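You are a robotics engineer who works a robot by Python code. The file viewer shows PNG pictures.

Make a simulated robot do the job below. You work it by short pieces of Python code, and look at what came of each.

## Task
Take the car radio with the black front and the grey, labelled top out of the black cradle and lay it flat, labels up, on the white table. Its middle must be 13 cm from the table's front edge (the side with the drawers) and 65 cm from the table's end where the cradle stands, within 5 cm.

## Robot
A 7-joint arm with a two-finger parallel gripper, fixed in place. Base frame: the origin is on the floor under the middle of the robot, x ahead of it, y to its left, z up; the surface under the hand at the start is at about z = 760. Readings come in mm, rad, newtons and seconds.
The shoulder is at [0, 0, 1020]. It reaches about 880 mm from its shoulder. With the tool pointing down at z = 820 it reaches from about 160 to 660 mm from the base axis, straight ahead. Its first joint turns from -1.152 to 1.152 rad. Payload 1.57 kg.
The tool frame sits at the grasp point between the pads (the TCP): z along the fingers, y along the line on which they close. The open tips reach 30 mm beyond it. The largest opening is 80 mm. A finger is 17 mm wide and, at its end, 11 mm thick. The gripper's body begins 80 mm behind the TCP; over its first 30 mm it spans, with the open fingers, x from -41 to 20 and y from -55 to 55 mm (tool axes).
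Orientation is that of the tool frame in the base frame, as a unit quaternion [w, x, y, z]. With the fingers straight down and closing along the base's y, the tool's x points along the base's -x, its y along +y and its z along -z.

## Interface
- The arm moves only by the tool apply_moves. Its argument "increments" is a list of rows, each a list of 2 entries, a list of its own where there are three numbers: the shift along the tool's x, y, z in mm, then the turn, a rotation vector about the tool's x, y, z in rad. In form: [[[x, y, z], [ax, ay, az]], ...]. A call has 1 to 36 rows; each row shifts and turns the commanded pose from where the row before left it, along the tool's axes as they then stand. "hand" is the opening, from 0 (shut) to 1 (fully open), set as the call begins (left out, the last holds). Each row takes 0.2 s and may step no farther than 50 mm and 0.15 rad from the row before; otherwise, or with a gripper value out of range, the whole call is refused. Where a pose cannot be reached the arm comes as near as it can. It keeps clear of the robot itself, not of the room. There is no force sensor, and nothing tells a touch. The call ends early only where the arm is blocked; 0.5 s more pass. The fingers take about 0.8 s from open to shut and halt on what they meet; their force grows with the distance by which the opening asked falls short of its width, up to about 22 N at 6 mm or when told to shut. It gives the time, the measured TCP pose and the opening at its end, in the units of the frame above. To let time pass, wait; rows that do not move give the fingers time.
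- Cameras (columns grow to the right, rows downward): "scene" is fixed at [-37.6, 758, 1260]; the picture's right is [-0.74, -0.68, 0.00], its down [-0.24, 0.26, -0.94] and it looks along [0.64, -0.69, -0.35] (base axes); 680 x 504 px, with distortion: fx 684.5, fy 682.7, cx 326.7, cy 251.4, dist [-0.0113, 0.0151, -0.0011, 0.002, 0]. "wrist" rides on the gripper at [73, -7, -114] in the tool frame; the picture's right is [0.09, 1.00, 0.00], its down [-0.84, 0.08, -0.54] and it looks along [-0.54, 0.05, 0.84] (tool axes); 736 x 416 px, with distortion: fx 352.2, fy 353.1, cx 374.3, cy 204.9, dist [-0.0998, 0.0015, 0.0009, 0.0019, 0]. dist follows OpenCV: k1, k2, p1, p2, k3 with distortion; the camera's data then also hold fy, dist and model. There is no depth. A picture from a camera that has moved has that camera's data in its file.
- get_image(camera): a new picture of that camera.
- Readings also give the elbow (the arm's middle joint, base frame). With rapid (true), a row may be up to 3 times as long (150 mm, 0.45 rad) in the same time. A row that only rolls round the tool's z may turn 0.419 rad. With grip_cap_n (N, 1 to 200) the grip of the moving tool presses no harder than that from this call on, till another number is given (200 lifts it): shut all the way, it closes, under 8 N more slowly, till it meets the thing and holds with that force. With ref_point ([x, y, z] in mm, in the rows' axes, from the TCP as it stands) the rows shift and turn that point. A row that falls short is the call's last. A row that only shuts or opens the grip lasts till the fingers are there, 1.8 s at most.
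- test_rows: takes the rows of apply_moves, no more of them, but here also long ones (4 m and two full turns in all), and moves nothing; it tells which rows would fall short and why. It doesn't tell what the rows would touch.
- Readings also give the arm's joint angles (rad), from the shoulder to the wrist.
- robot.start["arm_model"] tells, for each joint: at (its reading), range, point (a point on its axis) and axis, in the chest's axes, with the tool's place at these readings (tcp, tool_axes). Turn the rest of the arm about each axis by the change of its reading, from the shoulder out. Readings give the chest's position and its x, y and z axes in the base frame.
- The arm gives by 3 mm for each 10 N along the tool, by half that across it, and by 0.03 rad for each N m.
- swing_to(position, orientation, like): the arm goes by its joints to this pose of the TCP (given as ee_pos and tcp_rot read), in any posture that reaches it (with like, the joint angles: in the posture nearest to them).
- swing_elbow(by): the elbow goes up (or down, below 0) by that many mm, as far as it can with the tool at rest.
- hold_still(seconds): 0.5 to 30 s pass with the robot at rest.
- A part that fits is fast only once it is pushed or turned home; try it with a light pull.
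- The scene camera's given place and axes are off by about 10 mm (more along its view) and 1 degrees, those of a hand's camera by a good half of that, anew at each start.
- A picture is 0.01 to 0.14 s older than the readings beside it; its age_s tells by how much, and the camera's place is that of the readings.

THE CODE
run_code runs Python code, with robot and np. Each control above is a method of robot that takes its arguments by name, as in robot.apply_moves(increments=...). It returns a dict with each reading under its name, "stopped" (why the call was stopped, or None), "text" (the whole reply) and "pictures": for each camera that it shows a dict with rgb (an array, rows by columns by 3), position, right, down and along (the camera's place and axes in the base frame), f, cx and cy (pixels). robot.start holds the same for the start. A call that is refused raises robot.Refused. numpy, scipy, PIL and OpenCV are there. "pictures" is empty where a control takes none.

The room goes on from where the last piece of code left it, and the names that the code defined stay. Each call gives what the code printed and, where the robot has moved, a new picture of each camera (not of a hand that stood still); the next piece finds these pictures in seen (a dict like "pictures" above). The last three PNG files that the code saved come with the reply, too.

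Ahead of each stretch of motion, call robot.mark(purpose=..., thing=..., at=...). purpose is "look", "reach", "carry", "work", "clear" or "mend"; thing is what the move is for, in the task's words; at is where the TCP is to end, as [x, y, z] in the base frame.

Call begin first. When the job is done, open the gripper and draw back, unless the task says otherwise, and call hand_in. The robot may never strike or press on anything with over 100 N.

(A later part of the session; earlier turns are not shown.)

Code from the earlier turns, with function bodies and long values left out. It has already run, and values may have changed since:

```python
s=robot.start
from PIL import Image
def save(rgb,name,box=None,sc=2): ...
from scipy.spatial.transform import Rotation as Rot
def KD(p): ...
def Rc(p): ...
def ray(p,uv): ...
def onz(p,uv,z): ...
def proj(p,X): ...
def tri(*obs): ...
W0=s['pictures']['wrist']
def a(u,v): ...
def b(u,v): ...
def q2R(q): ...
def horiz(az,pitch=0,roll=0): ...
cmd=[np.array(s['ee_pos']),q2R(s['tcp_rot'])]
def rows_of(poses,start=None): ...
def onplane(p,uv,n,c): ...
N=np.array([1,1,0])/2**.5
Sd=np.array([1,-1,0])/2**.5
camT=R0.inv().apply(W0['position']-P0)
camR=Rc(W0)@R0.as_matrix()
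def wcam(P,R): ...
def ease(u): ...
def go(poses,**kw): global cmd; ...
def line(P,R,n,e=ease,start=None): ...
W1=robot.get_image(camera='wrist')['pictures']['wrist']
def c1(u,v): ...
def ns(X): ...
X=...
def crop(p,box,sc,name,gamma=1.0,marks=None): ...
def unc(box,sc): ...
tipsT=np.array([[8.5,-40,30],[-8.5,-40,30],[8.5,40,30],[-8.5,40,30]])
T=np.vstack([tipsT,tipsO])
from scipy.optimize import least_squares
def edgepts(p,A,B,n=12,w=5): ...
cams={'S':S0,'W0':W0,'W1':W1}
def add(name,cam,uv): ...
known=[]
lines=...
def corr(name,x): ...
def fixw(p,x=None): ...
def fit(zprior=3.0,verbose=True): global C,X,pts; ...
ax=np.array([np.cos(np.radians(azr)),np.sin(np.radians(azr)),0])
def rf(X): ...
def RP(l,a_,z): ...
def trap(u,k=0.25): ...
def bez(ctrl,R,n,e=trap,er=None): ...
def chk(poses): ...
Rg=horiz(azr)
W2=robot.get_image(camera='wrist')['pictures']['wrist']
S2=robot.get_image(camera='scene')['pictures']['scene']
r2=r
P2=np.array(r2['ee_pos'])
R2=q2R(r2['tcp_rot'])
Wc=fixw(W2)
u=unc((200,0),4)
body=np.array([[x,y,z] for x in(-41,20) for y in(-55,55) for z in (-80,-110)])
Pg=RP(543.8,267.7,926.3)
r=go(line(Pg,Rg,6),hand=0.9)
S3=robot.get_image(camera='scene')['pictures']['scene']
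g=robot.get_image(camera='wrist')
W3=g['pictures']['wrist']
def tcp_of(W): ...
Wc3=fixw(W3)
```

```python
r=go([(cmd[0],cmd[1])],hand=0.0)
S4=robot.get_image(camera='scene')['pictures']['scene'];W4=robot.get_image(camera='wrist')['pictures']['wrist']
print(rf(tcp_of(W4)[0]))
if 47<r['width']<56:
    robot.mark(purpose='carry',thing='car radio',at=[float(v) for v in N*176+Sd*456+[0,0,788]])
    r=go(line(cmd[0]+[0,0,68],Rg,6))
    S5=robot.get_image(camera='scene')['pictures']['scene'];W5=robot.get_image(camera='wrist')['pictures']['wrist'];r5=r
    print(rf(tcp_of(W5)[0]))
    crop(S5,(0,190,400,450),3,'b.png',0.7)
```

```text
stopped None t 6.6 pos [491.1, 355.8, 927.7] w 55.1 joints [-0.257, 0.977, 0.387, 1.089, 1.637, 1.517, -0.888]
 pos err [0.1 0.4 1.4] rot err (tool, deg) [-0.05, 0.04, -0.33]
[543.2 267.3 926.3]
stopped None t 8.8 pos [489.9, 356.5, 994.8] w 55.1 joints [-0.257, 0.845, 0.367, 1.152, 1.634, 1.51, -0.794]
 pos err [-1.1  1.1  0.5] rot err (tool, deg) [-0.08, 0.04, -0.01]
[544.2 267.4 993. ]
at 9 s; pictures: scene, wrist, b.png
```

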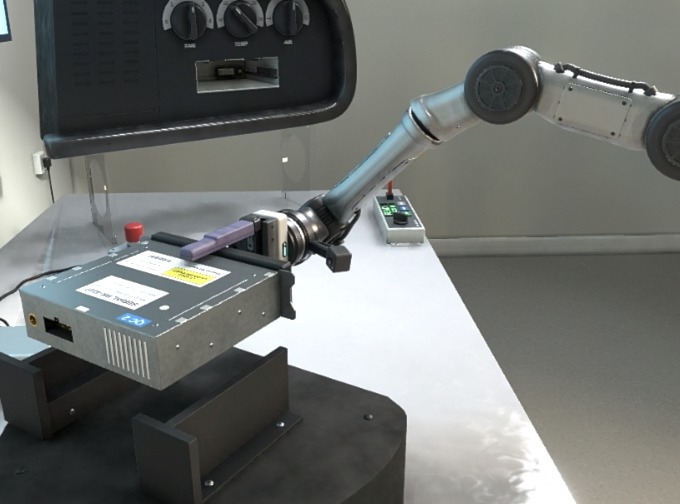

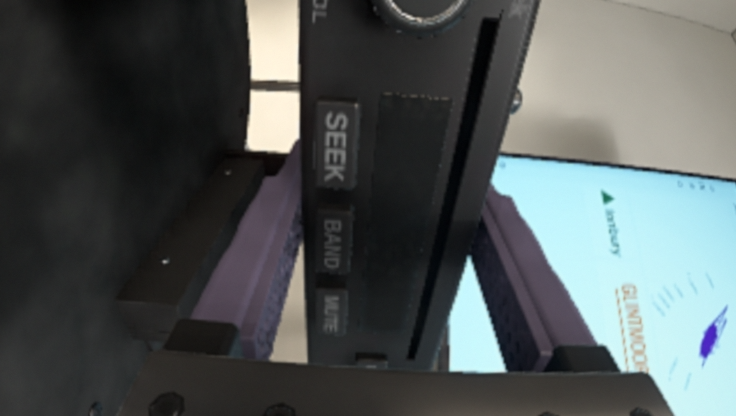

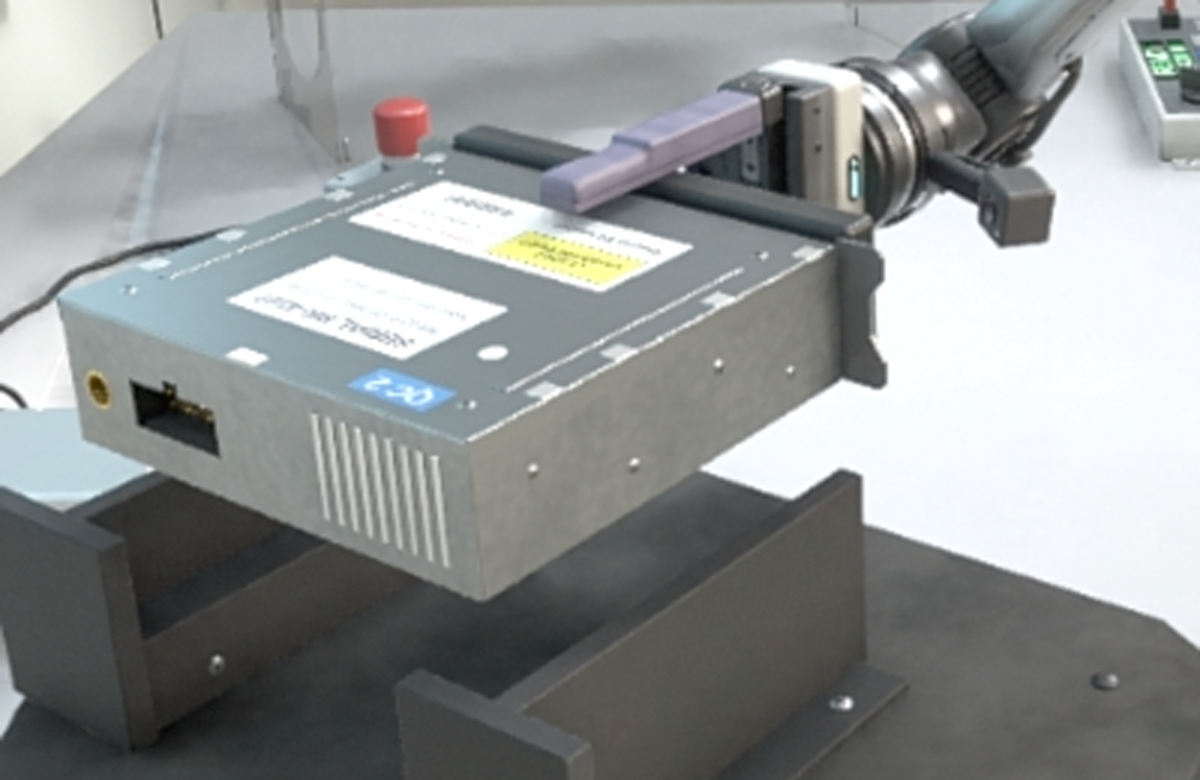

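```python
u=unc((0,190),3)
o5={'big FN':(693,247),'big RN':(602,291),'big RF':(349,218),'big FF':(443,181),'sm FN':(508,309),'sm RN':(405,360),'sm RF':(227,300),'sm FF':(332,256),'dot':(493,353),'rtab':(246,356),'tab1':(806,254),'tab2':(719,300),'tab3':(618,353),'tab4':(545,391),'screw top RF':(130,290),'corner RF':(58,300),'corner RN':(467,442),'tabF3':(231,235),'tabF4':(153,264)}
ctr0=RP(543.6,336,925)
def radio_pose(cam,ob,x0=None):
    def res(x): 
        Rr=Rot.from_rotvec(x[3:]); return np.concatenate([proj(cam,Rr.apply(pts[k]-ctr0)+x[:3])[0]-np.array(v) for k,v in ob.items()])
    o=least_squares(res,np.r_[ctr0,0,0,0] if x0 is None else x0,loss='soft_l1');print('rms',np.sqrt(np.mean(o.fun**2)));return o.x
x5=radio_pose(C['S'],{k:u(*v) for k,v in o5.items()})
print(rf(x5[:3]),'rot about lat,ax,z',np.degrees(rf(x5[3:])).round(2).tolist())
print('bottom corner',rf(onplane(C['S'],u(481,601),ax,427)),rf(onplane(C['S'],u(467,442),ax,427)))
P5,R5=tcp_of(W5);print('tool rot err',np.degrees((Rg.inv()*R5).as_rotvec()).round(2).tolist())
yaw=X[13];Nn=np.array([np.cos(np.radians(yaw)),np.sin(np.radians(yaw)),0]);Sn=np.array([Nn[1],-Nn[0],0])
def TP(n,s_,z): return Nn*n+Sn*s_+np.array([0,0,z])
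def tf(X_): return np.array([X_@Nn,X_@Sn,X_[2]])
print(tf(cmd[0]))
Rp=horiz(yaw)
print(robot.test_rows(increments=rows_of([(TP(300,400,950),Rp),(TP(175,456,830),Rp),(TP(175,456,788),Rp),(TP(105,456,788),Rp),(TP(225,456,793),Rp),(TP(150,456,793),Rp),(TP(150,456,900),Rp)]))['text'])
# inverse kinematics from the arm model, to see joint margins and the arm's place
AM=s['arm_model'];chest=np.array(s['chest position'])
def fk(q):
    Rr=Rot.identity();t=np.zeros(3);ptsj=[]
    for i in range(7):
        p=Rr.apply(AM['point'][i])+t;a_=Rr.apply(AM['axis'][i]);ptsj.append(p+chest)
        d=Rot.from_rotvec(a_/np.linalg.norm(a_)*(q[i]-AM['at'][i]));Rr=d*Rr;t=d.apply(t-p)+p
    return Rr.apply(AM['tcp'])+t+chest,Rr*Rot.from_matrix(np.array(AM['tool_axes']).T),ptsj
def ik(P,R,q0):
    def res(q):
        p,r_,_=fk(q);return np.r_[p-P,200*(R.inv()*r_).as_rotvec(),(q[2]-0.38)*5]
    return least_squares(res,q0).x
q=np.array(r5['joint angles']);print(fk(q)[0])
for P in [TP(300,400,950),TP(175,456,830),TP(175,456,788),TP(105,456,788),TP(225,456,793)]:
    q=ik(P,Rp,q);print(tf(P),q.round(2).tolist(),[tf(p) for p in fk(q)[2][3:6]])
```

```text
rms 0.4418826167430149
[544.7 334.7 991.1] rot about lat,ax,z [2593.18, 2987.76, 176.65]
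bottom corner [454.5 427.  967. ] [ 453.6  427.  1016. ]
tool rot err [0.17, 0.05, 0.08]
[598.1  98.2 994.3]
every row is in reach
[491.7 357.3 994.3]
[300. 400. 950.] [0.59, 0.71, 0.38, 1.77, 1.75, 1.52, -1.29] [array([  58.2,  292.3, 1220.6]), array([  68.4,  345.1, 1139.5]), array([ 79. , 400. , 950.1])]
[175. 456. 830.] [0.89, 1.08, 0.38, 1.4, 1.47, 1.6, -1.29] [array([ -34.7,  347.8, 1100.9]), array([ -40.3,  401.1, 1019.7]), array([-46. , 456. , 830.1])]
[175. 456. 788.] [0.89, 1.19, 0.38, 1.32, 1.47, 1.6, -1.31] [array([ -35.4,  354.6, 1061.6]), array([-40.8, 405.8, 979. ]), array([-46. , 456. , 788.1])]
[105. 456. 788.] [1.03, 1.2, 0.38, 1.26, 1.33, 1.65, -1.28] [array([ -87.5,  345.7, 1056.8]), array([-101.3,  399. ,  976.6]), array([-116. ,  456. ,  788.1])]
[225. 456. 793.] [0.78, 1.17, 0.38, 1.34, 1.58, 1.57, -1.32] [array([   3.5,  355.8, 1067.2]), array([  3.7, 406.7, 984.3]), array([  4. , 456. , 793.1])]
at 9 s; pictures: scene, wrist
```

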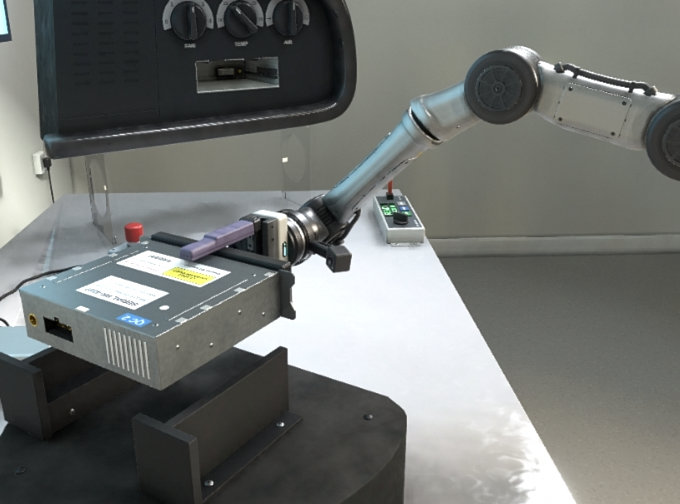

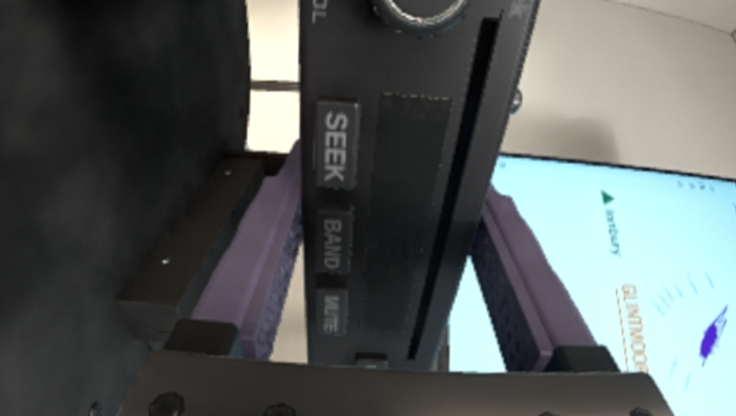

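```python
print('radio rot',np.degrees(rf(Rot.from_rotvec(x5[3:]).as_rotvec())).round(2).tolist())
corn=np.array([[x,-27,z] for x in(-103,0,103) for z in(-23,70,159)],float)
Pa=TP(172,456,826)
poses=bez([TP(430,230,1005),TP(172,456,985),Pa],Rp,20)
for P,R in poses:
    c=P+R.apply(corn);cr=np.array([rf(v) for v in c])
    print(tf(P),'max ax',cr[:,1].max().round(0),'bottom',cr[:,2].min().round(0))
chk(poses)
```

```text
radio rot [0.08, 0.09, 0.01]
[594.7 100.9 994.5] max ax 423.0 bottom 968.0
[584.5 109.  995.1] max ax 413.0 bottom 968.0
[567.  122.9 995.9] max ax 394.0 bottom 969.0
[541.7 143.2 996.5] max ax 367.0 bottom 970.0
[508.2 170.5 996.6] max ax 330.0 bottom 970.0
[470.2 201.8 995.4] max ax 287.0 bottom 968.0
[431.9 233.6 992.7] max ax 242.0 bottom 966.0
[394.1 265.4 988.3] max ax 198.0 bottom 961.0
[357.2 296.6 982.1] max ax 153.0 bottom 955.0
[322.  326.5 973.8] max ax 110.0 bottom 947.0
[289.  354.7 963.2] max ax 69.0 bottom 936.0
[258.9 380.6 950.2] max ax 30.0 bottom 923.0
[232.3 403.6 934.5] max ax -5.0 bottom 907.0
[209.7 423.2 916. ] max ax -35.0 bottom 889.0
[191.9 438.6 894.4] max ax -60.0 bottom 867.0
[180.4 448.7 872.3] max ax -78.0 bottom 845.0
[174.7 453.6 853.1] max ax -88.0 bottom 826.0
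[172.5 455.5 838.4] max ax -92.0 bottom 811.0
[172.  456.  829.2] max ax -94.0 bottom 802.0
[172. 456. 826.] max ax -95.0 bottom 799.0
max step 49.8 0.063 20
every row is in reach
at 9 s; pictures: scene, wrist
```

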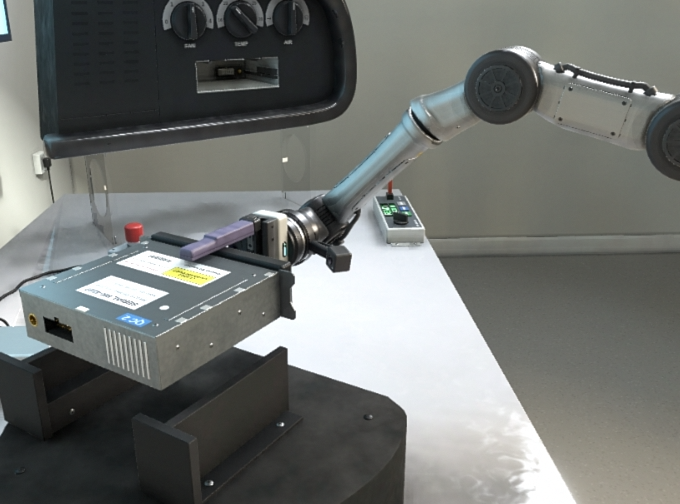

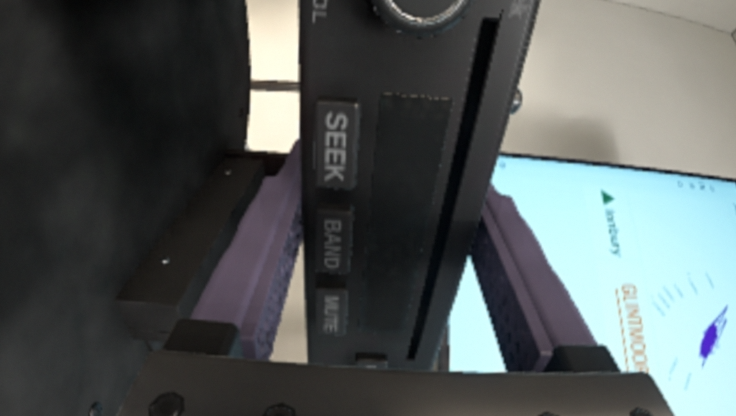

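```python
poses=bez([TP(430,230,1005),TP(172,456,985),Pa],Rp,22)
robot.mark(purpose='carry',thing='car radio',at=[float(v) for v in TP(174,456,788)])
r=go(poses)
S6=robot.get_image(camera='scene')['pictures']['scene'];W6=robot.get_image(camera='wrist')['pictures']['wrist'];r6=r
P6,R6=tcp_of(W6);print(tf(P6),np.degrees((Rp.inv()*R6).as_rotvec()).round(2).tolist())
Wc6=fixw(W6)
E=np.array([TP(X[14],s_,X[12]) for s_ in range(390,700,20)])
crop(W6,(0,0,400,416),3,'a.png',0.8,marks=proj(Wc6,E))
crop(S6,(300,190,680,420),4,'b.png',0.8)
```

```text
stopped None t 13.7 pos [444.8, -198.1, 825.6] w 55.1 joints [0.888, 0.995, 0.571, 1.258, 1.466, 1.6, -1.248]
 pos err [-0.1  1.  -0.4] rot err (tool, deg) [0.33, 0.06, 0.39]
[171.  454.5 825.5] [0.4, 0.14, 0.48]
at 14 s; pictures: scene, wrist, a.png, b.png
```

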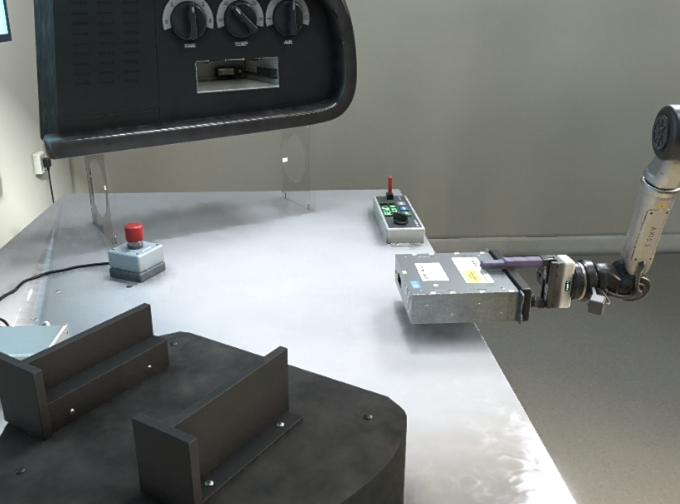

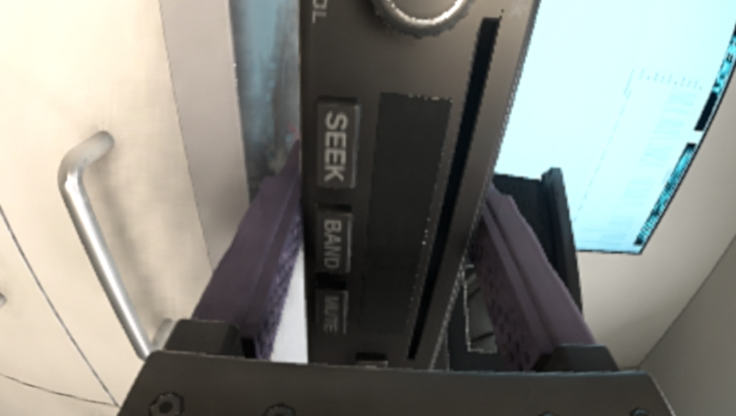

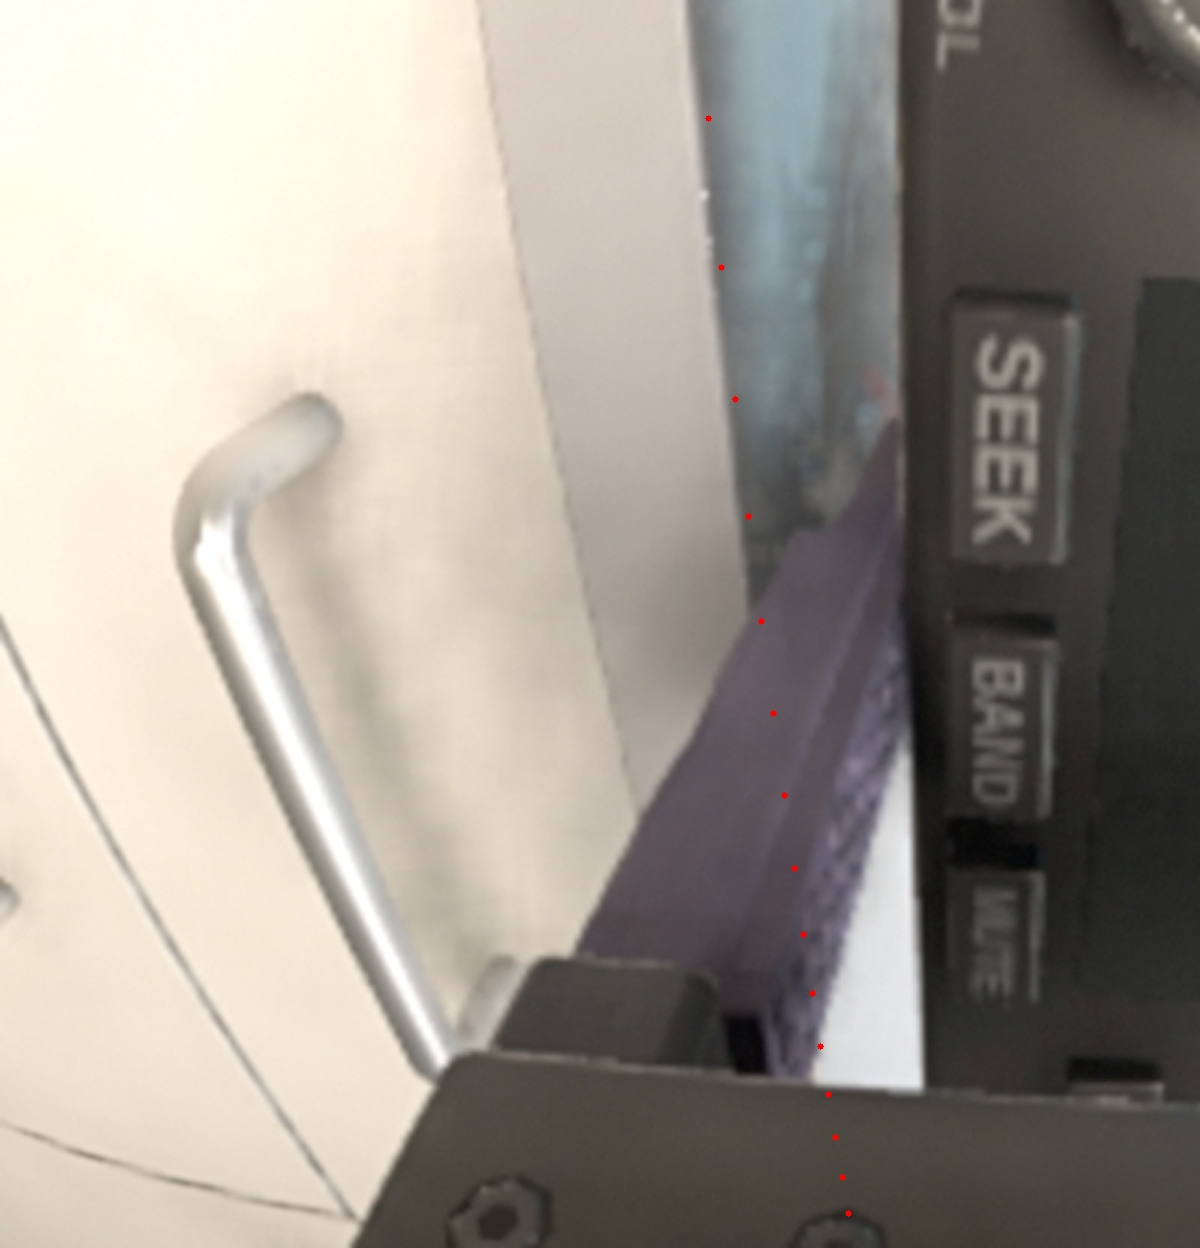

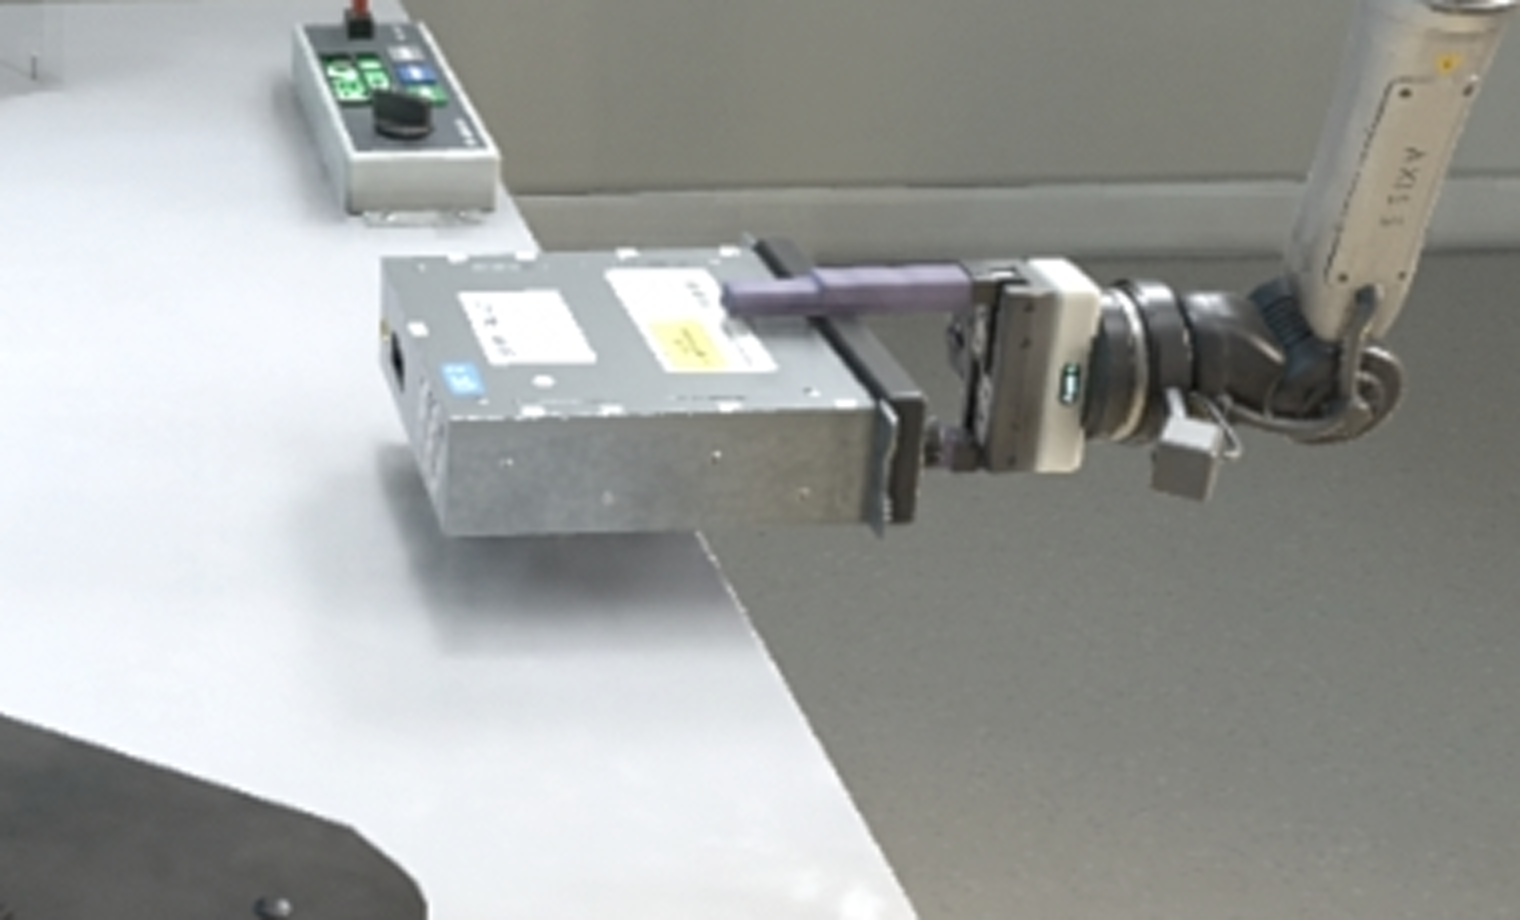

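```python
def avg(cam,n=8):
    L=[robot.get_image(camera=cam)['pictures'][cam] for _ in range(n)];p=dict(L[-1]);p['rgb']=np.mean([l['rgb'] for l in L],0).round().astype(np.uint8);return p
S6=avg('scene');
crop(S6,(470,275,550,335),16,'a.png',0.7)
crop(S5,(235,255,310,335),14,'b.png',0.6)
Image.fromarray(np.hstack([crop(W0,(575,95,655,175),9,None,0.45),crop(W1,(400,55,480,135),9,None,0.45)])).save('c.png')
```

```text
at 14 s; pictures: a.png, b.png, c.png
```

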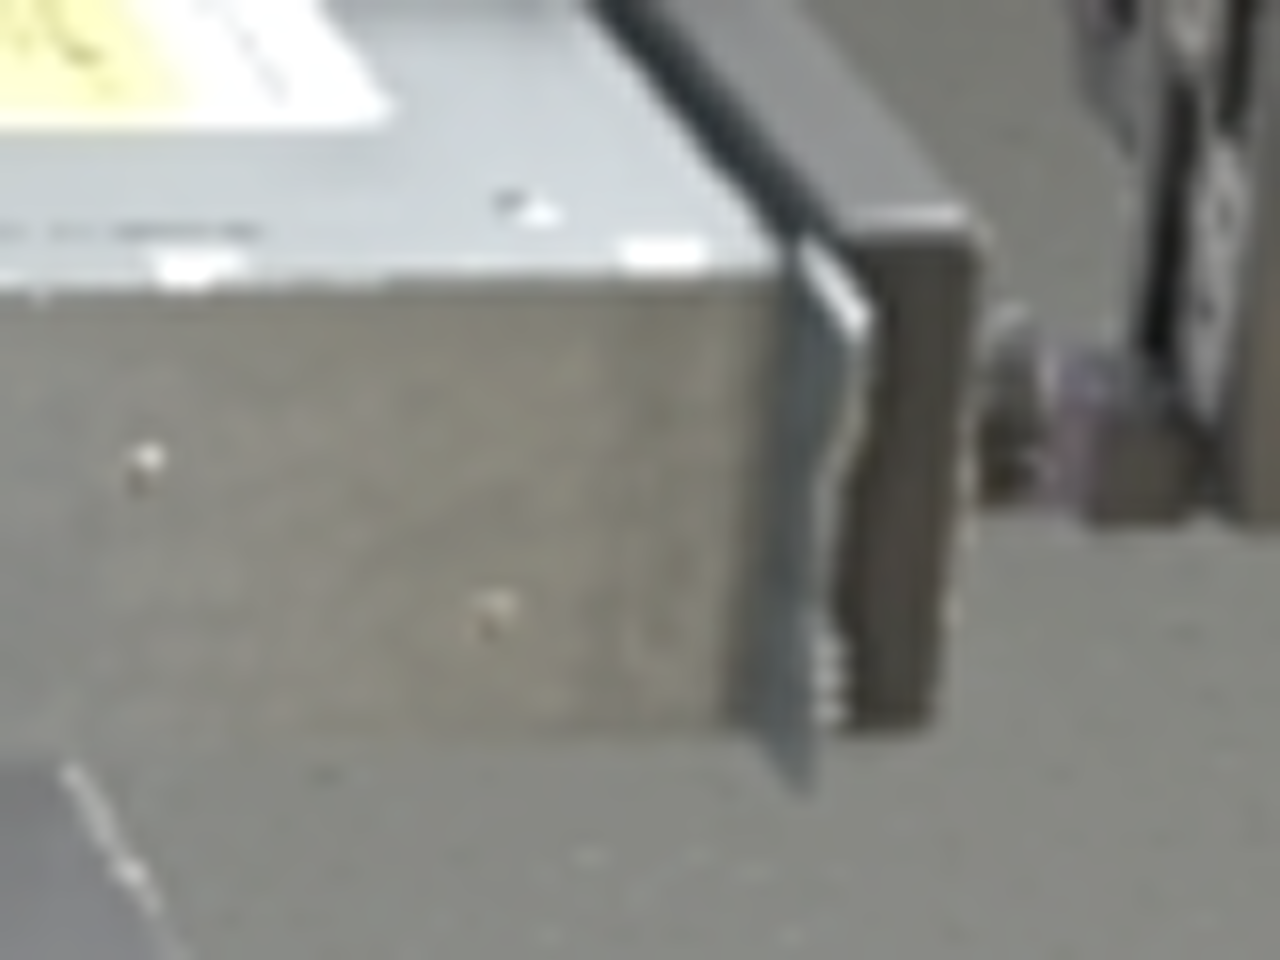

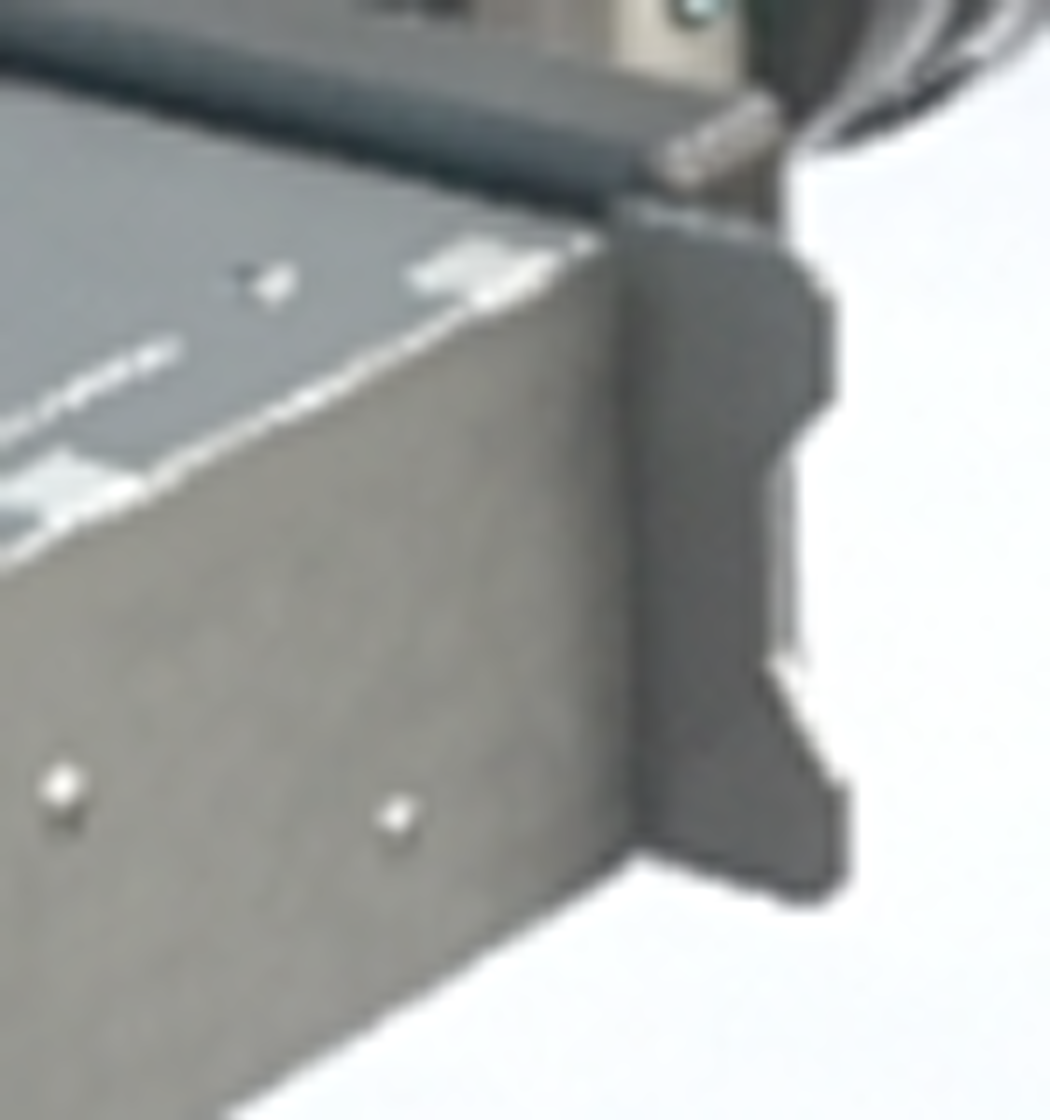

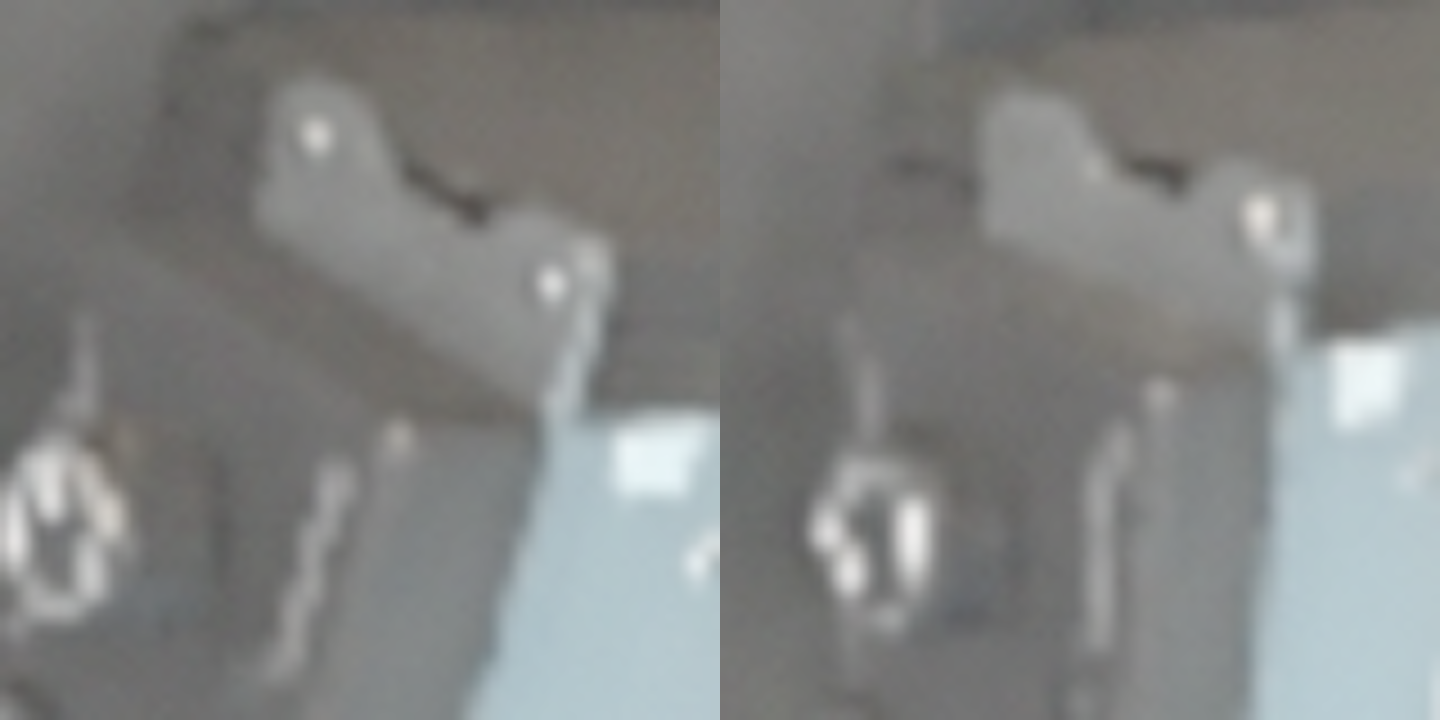

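```python
W6=avg('wrist',4);cams['W6']=W6;cams['W3']=W3
ep=edgepts(W6,(229,8),(248,190),8,4);print(np.array(ep))
lines['front']+=[('W6',q) for q in ep]
u=unc((200,0),4)
for k,p2,p3 in [('disp LT',u(865,168),(452,101)),('slot L',u(932,18),(493,21))]:
    add(k,'W2',p2);add(k,'W3',p3)
u=unc((240,215),8)
for t,uv in zip(tipsT[2:],[(167,507),(78,486)]): known.append(('S',P2+R2.apply(t),np.array(u(*uv)),1.0))
# radio points carried rigidly with the hand
u=unc((300,190),4);P4,R4=tcp_of(W4)
o6={'big FN':(778,371),'big RN':(667,372),'big RF':(605,270),'sm FN':(597,361),'sm RN':(490,363),'sm RF':(457,292),'sm FF':(558,290),'dot':(543,381),'rtab':(418,329),'tab1':(847,403),'tab2':(732,406),'tab3':(611,409),'tab4':(532,411),'corner RF':(381,257)}
o6={k:u(*v) for k,v in o6.items()}
for k,v in o6.items():
    Xk=P6+R6.apply(R4.inv().apply(pts[k]-P4)); print(k,(proj(C['S'],Xk)[0]-v).round(1),end='; ')
print()
Xold=X.copy()
fit(5,False)
x6=radio_pose(C['S'],o6,np.r_[P6+R6.apply([0,0,68]),0,0,-0.95]);print(tf(x6[:3]),Rot.from_rotvec(x6[3:]).as_euler('ZYX',degrees=True))
Wc6=fixw(W6)
for q in ep: print(tf(onplane(Wc6,q,Nn,211)),end=' ')
```

```text
[[228.8   8. ]
 [231.   34.1]
 [234.   60. ]
 [236.9  86. ]
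 [238.9 112.1]
 [242.1 138.1]
 [244.2 164.1]
 [248.1 190. ]]
big FN [ 0.7 -0.7]; big RN [ 0.8 -0.4]; big RF [-0.1 -0.4]; sm FN [-0.  -0.6]; sm RN [ 0.7 -0.4]; sm RF [ 0.7 -0.4]; sm FF [-0.1 -0.6]; dot [ 0.4 -0.8]; rtab [ 0.4 -0.6]; tab1 [ 0.3 -0.7]; tab2 [-0.5 -0.6]; tab3 [ 0.6 -0.6]; tab4 [ 0.7 -0.7]; corner RF [ 0.5 -0.4]; 
cost 21.557668348214605
S [8.48, -3.83, -16.47, 0.04, -0.14, -0.06] W [-4.24, 2.7, 6.17, -0.06, 0.13, -0.11]
table z,yaw,front,far,back,near [760.09, 45.31, 209.53, 1286.67, 1144.51, -195.41] [0.4, 0.13, 1.3, 6.79, 3.91, 2.83]
big residuals {'known2@W0': [-0.9, -1.6], 'known3@W0': [-1.8, 1.8], 'known8@S': [-1.4, -0.4]}
rms 0.2684131361718326
[240.2 451.5 824.4] [-54.7   0.5  -0.5]
[211.  398.4 759.5] [211.  408.1 759.6] [211.  418.3 759.9] [211.  429.  760.1] [211.  440.5 759.7] [211.  452.8 759.9] [211.  466.1 759.5] [211.  480.3 759.9]
at 14 s; pictures: none, as the robot has not moved
```

```python
Pd=TP(174.5,456,787.2)
robot.mark(purpose='carry',thing='car radio',at=[float(v) for v in Pd])
r=go(line(Pd,Rp,6,e=lambda u:1-(1-ease(u))**1.3))
S7=avg('scene',4);W7=robot.get_image(camera='wrist')['pictures']['wrist']
P7,R7=tcp_of(W7);print(tf(P7),np.degrees((Rp.inv()*R7).as_rotvec()).round(2).tolist())
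Wc7=fixw(W7)
crop(S7,(380,250,600,380),6,'b.png',0.8)
E=np.array([TP(210.2,s_,760) for s_ in range(390,700,20)])
crop(W7,(100,0,400,416),3,'a.png',0.8,marks=proj(Wc7,E))
```

```text
stopped None t 15.3 pos [447.9, -197.3, 788.2] w 55.1 joints [0.881, 1.103, 0.567, 1.175, 1.477, 1.604, -1.278]
 pos err [ 1.3 -0.   1. ] rot err (tool, deg) [-0.21, 0.06, -0.09]
[175.2 455.5 788.5] [0.01, 0.1, 0.02]
at 15 s; pictures: scene, wrist, b.png, a.png
```

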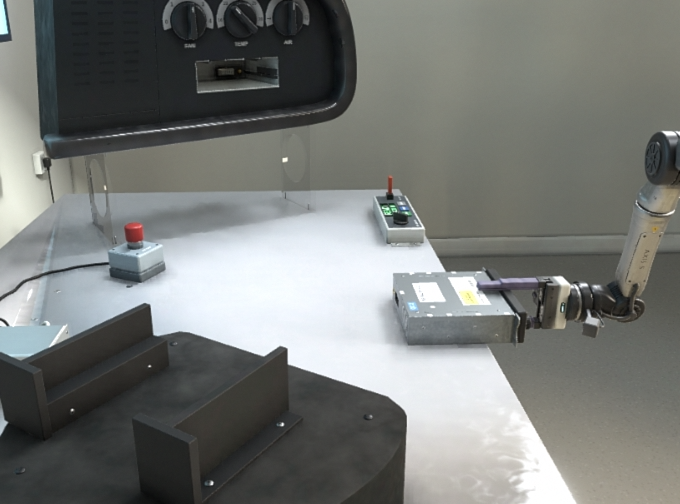

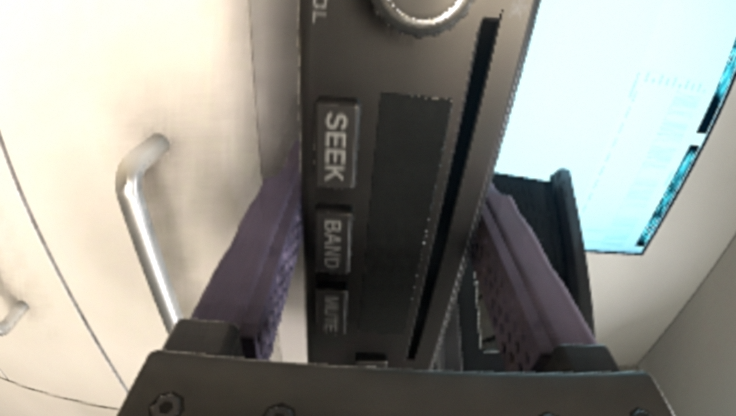

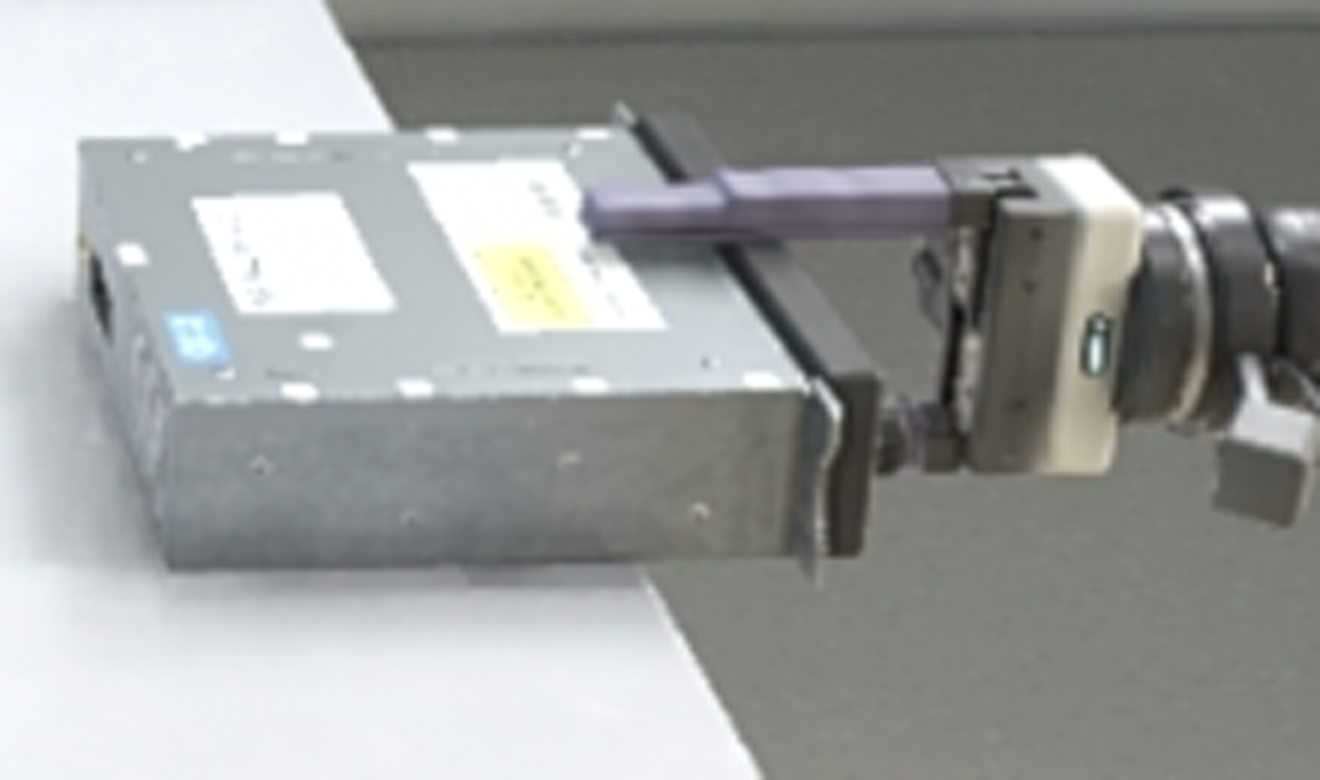

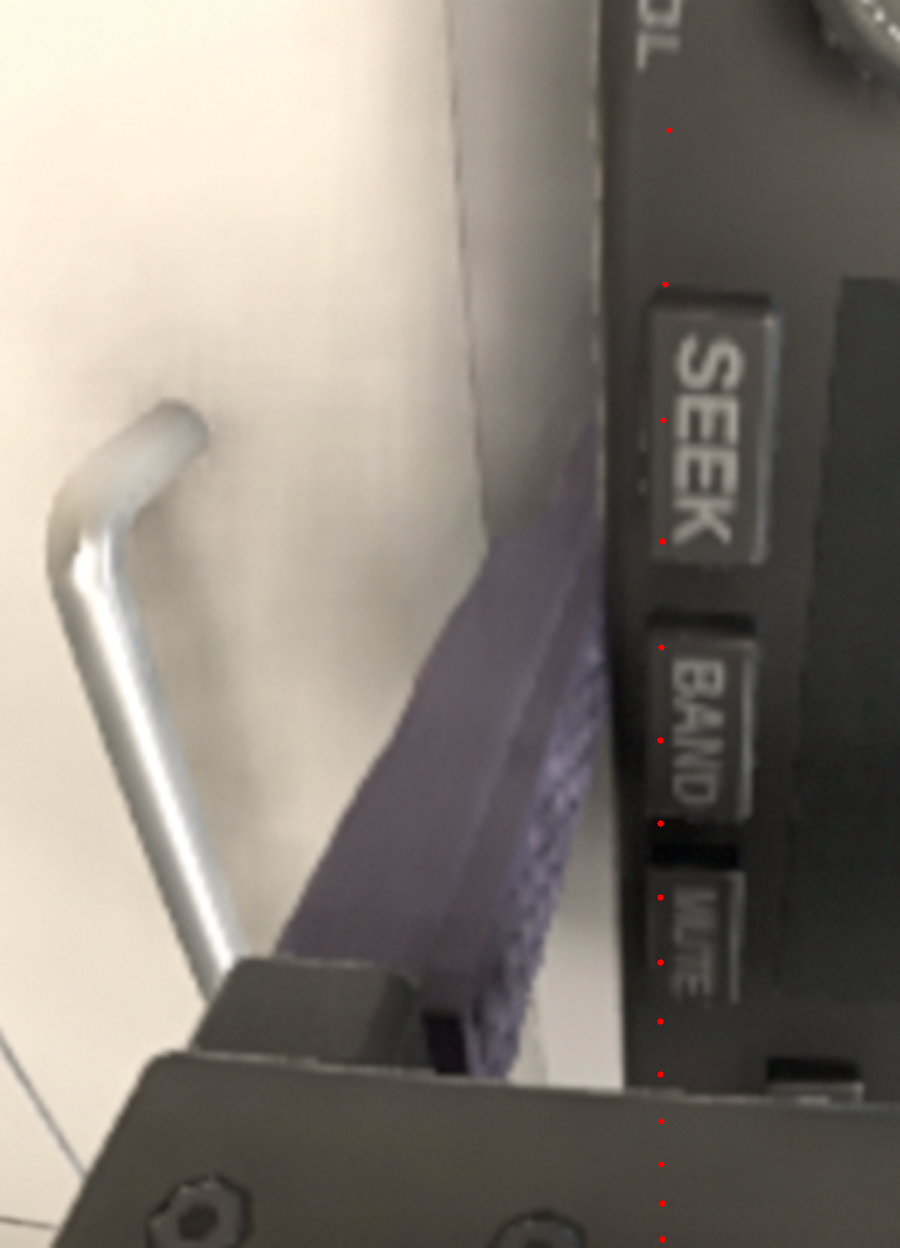

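```python
robot.mark(purpose='clear',thing='car radio',at=[float(v) for v in TP(112,456,788)])
r=go([(cmd[0],cmd[1])],hand=0.9)
S8=avg('scene',4);W8=robot.get_image(camera='wrist')['pictures']['wrist']
P8,R8=tcp_of(W8);print(tf(P8),np.degrees((Rp.inv()*R8).as_rotvec()).round(2).tolist())
crop(S8,(380,250,600,380),6,'b.png',0.8)
Wc8=fixw(W8)
```

```text
stopped None t 16.8 pos [445.7, -196.8, 786.1] w 71.9 joints [0.881, 1.107, 0.569, 1.173, 1.477, 1.604, -1.281]
 pos err [-0.9  0.5 -1.1] rot err (tool, deg) [-0.21, 0.06, -0.09]
[174.1 454.7 784.7] [-0.13, 0.03, 0.01]
at 17 s; pictures: scene, wrist, b.png
```

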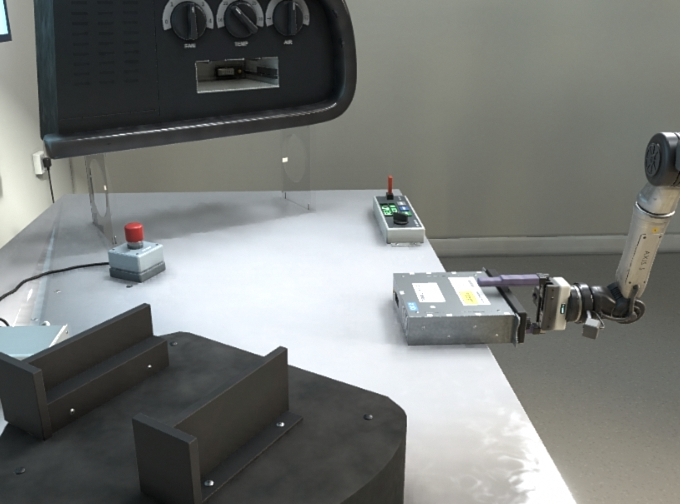

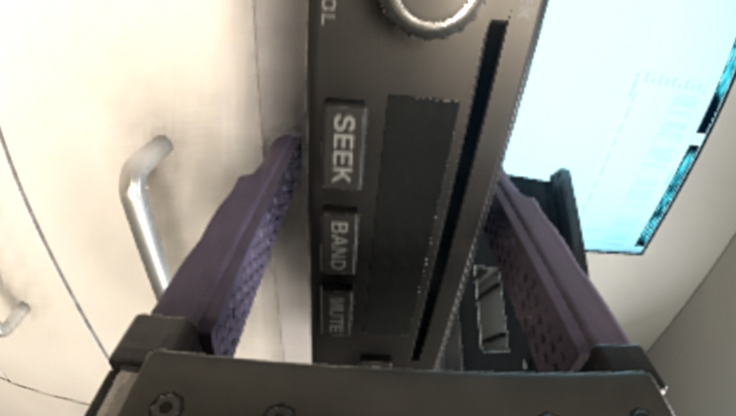

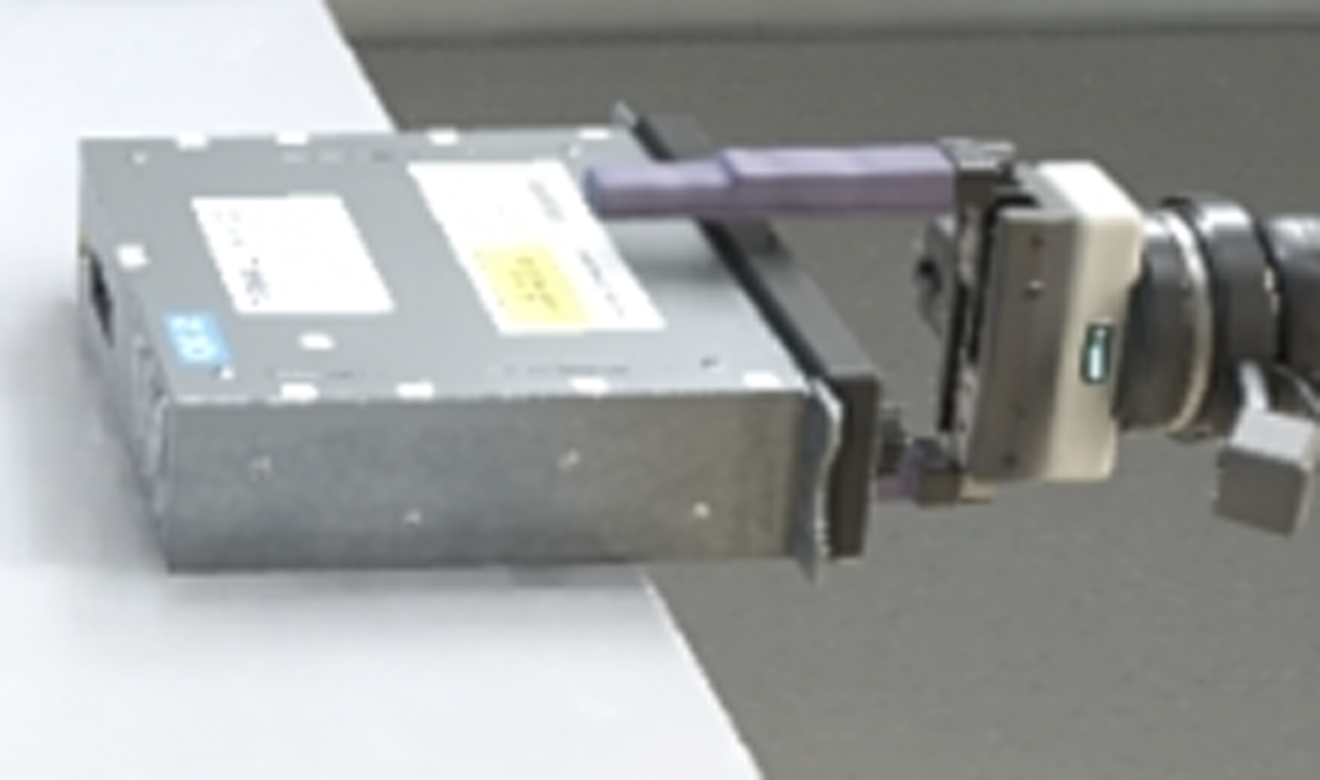

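```python
robot.mark(purpose='clear',thing='car radio',at=[float(v) for v in TP(111,455.5,794)])
r=go([(TP(n_,455.5,z_),Rp) for n_,z_ in [(166,788.5),(147,789.5),(126,790),(114,792.5),(111,794)]])
W9=robot.get_image(camera='wrist')['pictures']['wrist'];P9,R9=tcp_of(W9);print(tf(P9));Wc9=fixw(W9)
if tf(P9)[0]<115:
    robot.mark(purpose='reach',thing='car radio',at=[float(v) for v in TP(123,455.5,794)])
    r=go([(cmd[0],cmd[1])],hand=0.0)
S9=avg('scene',4);W10=robot.get_image(camera='wrist')['pictures']['wrist'];P10,R10=tcp_of(W10);print(tf(P10))
crop(S9,(380,250,640,380),5,'b.png',0.8)
crop(W10,(220,0,540,330),4,'a.png',0.7)
```

```text
stopped None t 18.2 pos [400.8, -241.4, 792.6] w 71.9 joints [1.018, 1.107, 0.553, 1.154, 1.349, 1.649, -1.251]
 pos err [-0.7  0.6 -1.4] rot err (tool, deg) [-0.15, 0.06, 0.06]
[110.5 454.1 792.4]
stopped None t 19.1 pos [400.8, -241.4, 792.6] w 0.0 joints [1.018, 1.108, 0.553, 1.154, 1.347, 1.649, -1.251]
 pos err [-0.7  0.6 -1.4] rot err (tool, deg) [-0.15, 0.06, 0.06]
[110.5 454.1 792.4]
at 19 s; pictures: scene, wrist, b.png, a.png
```

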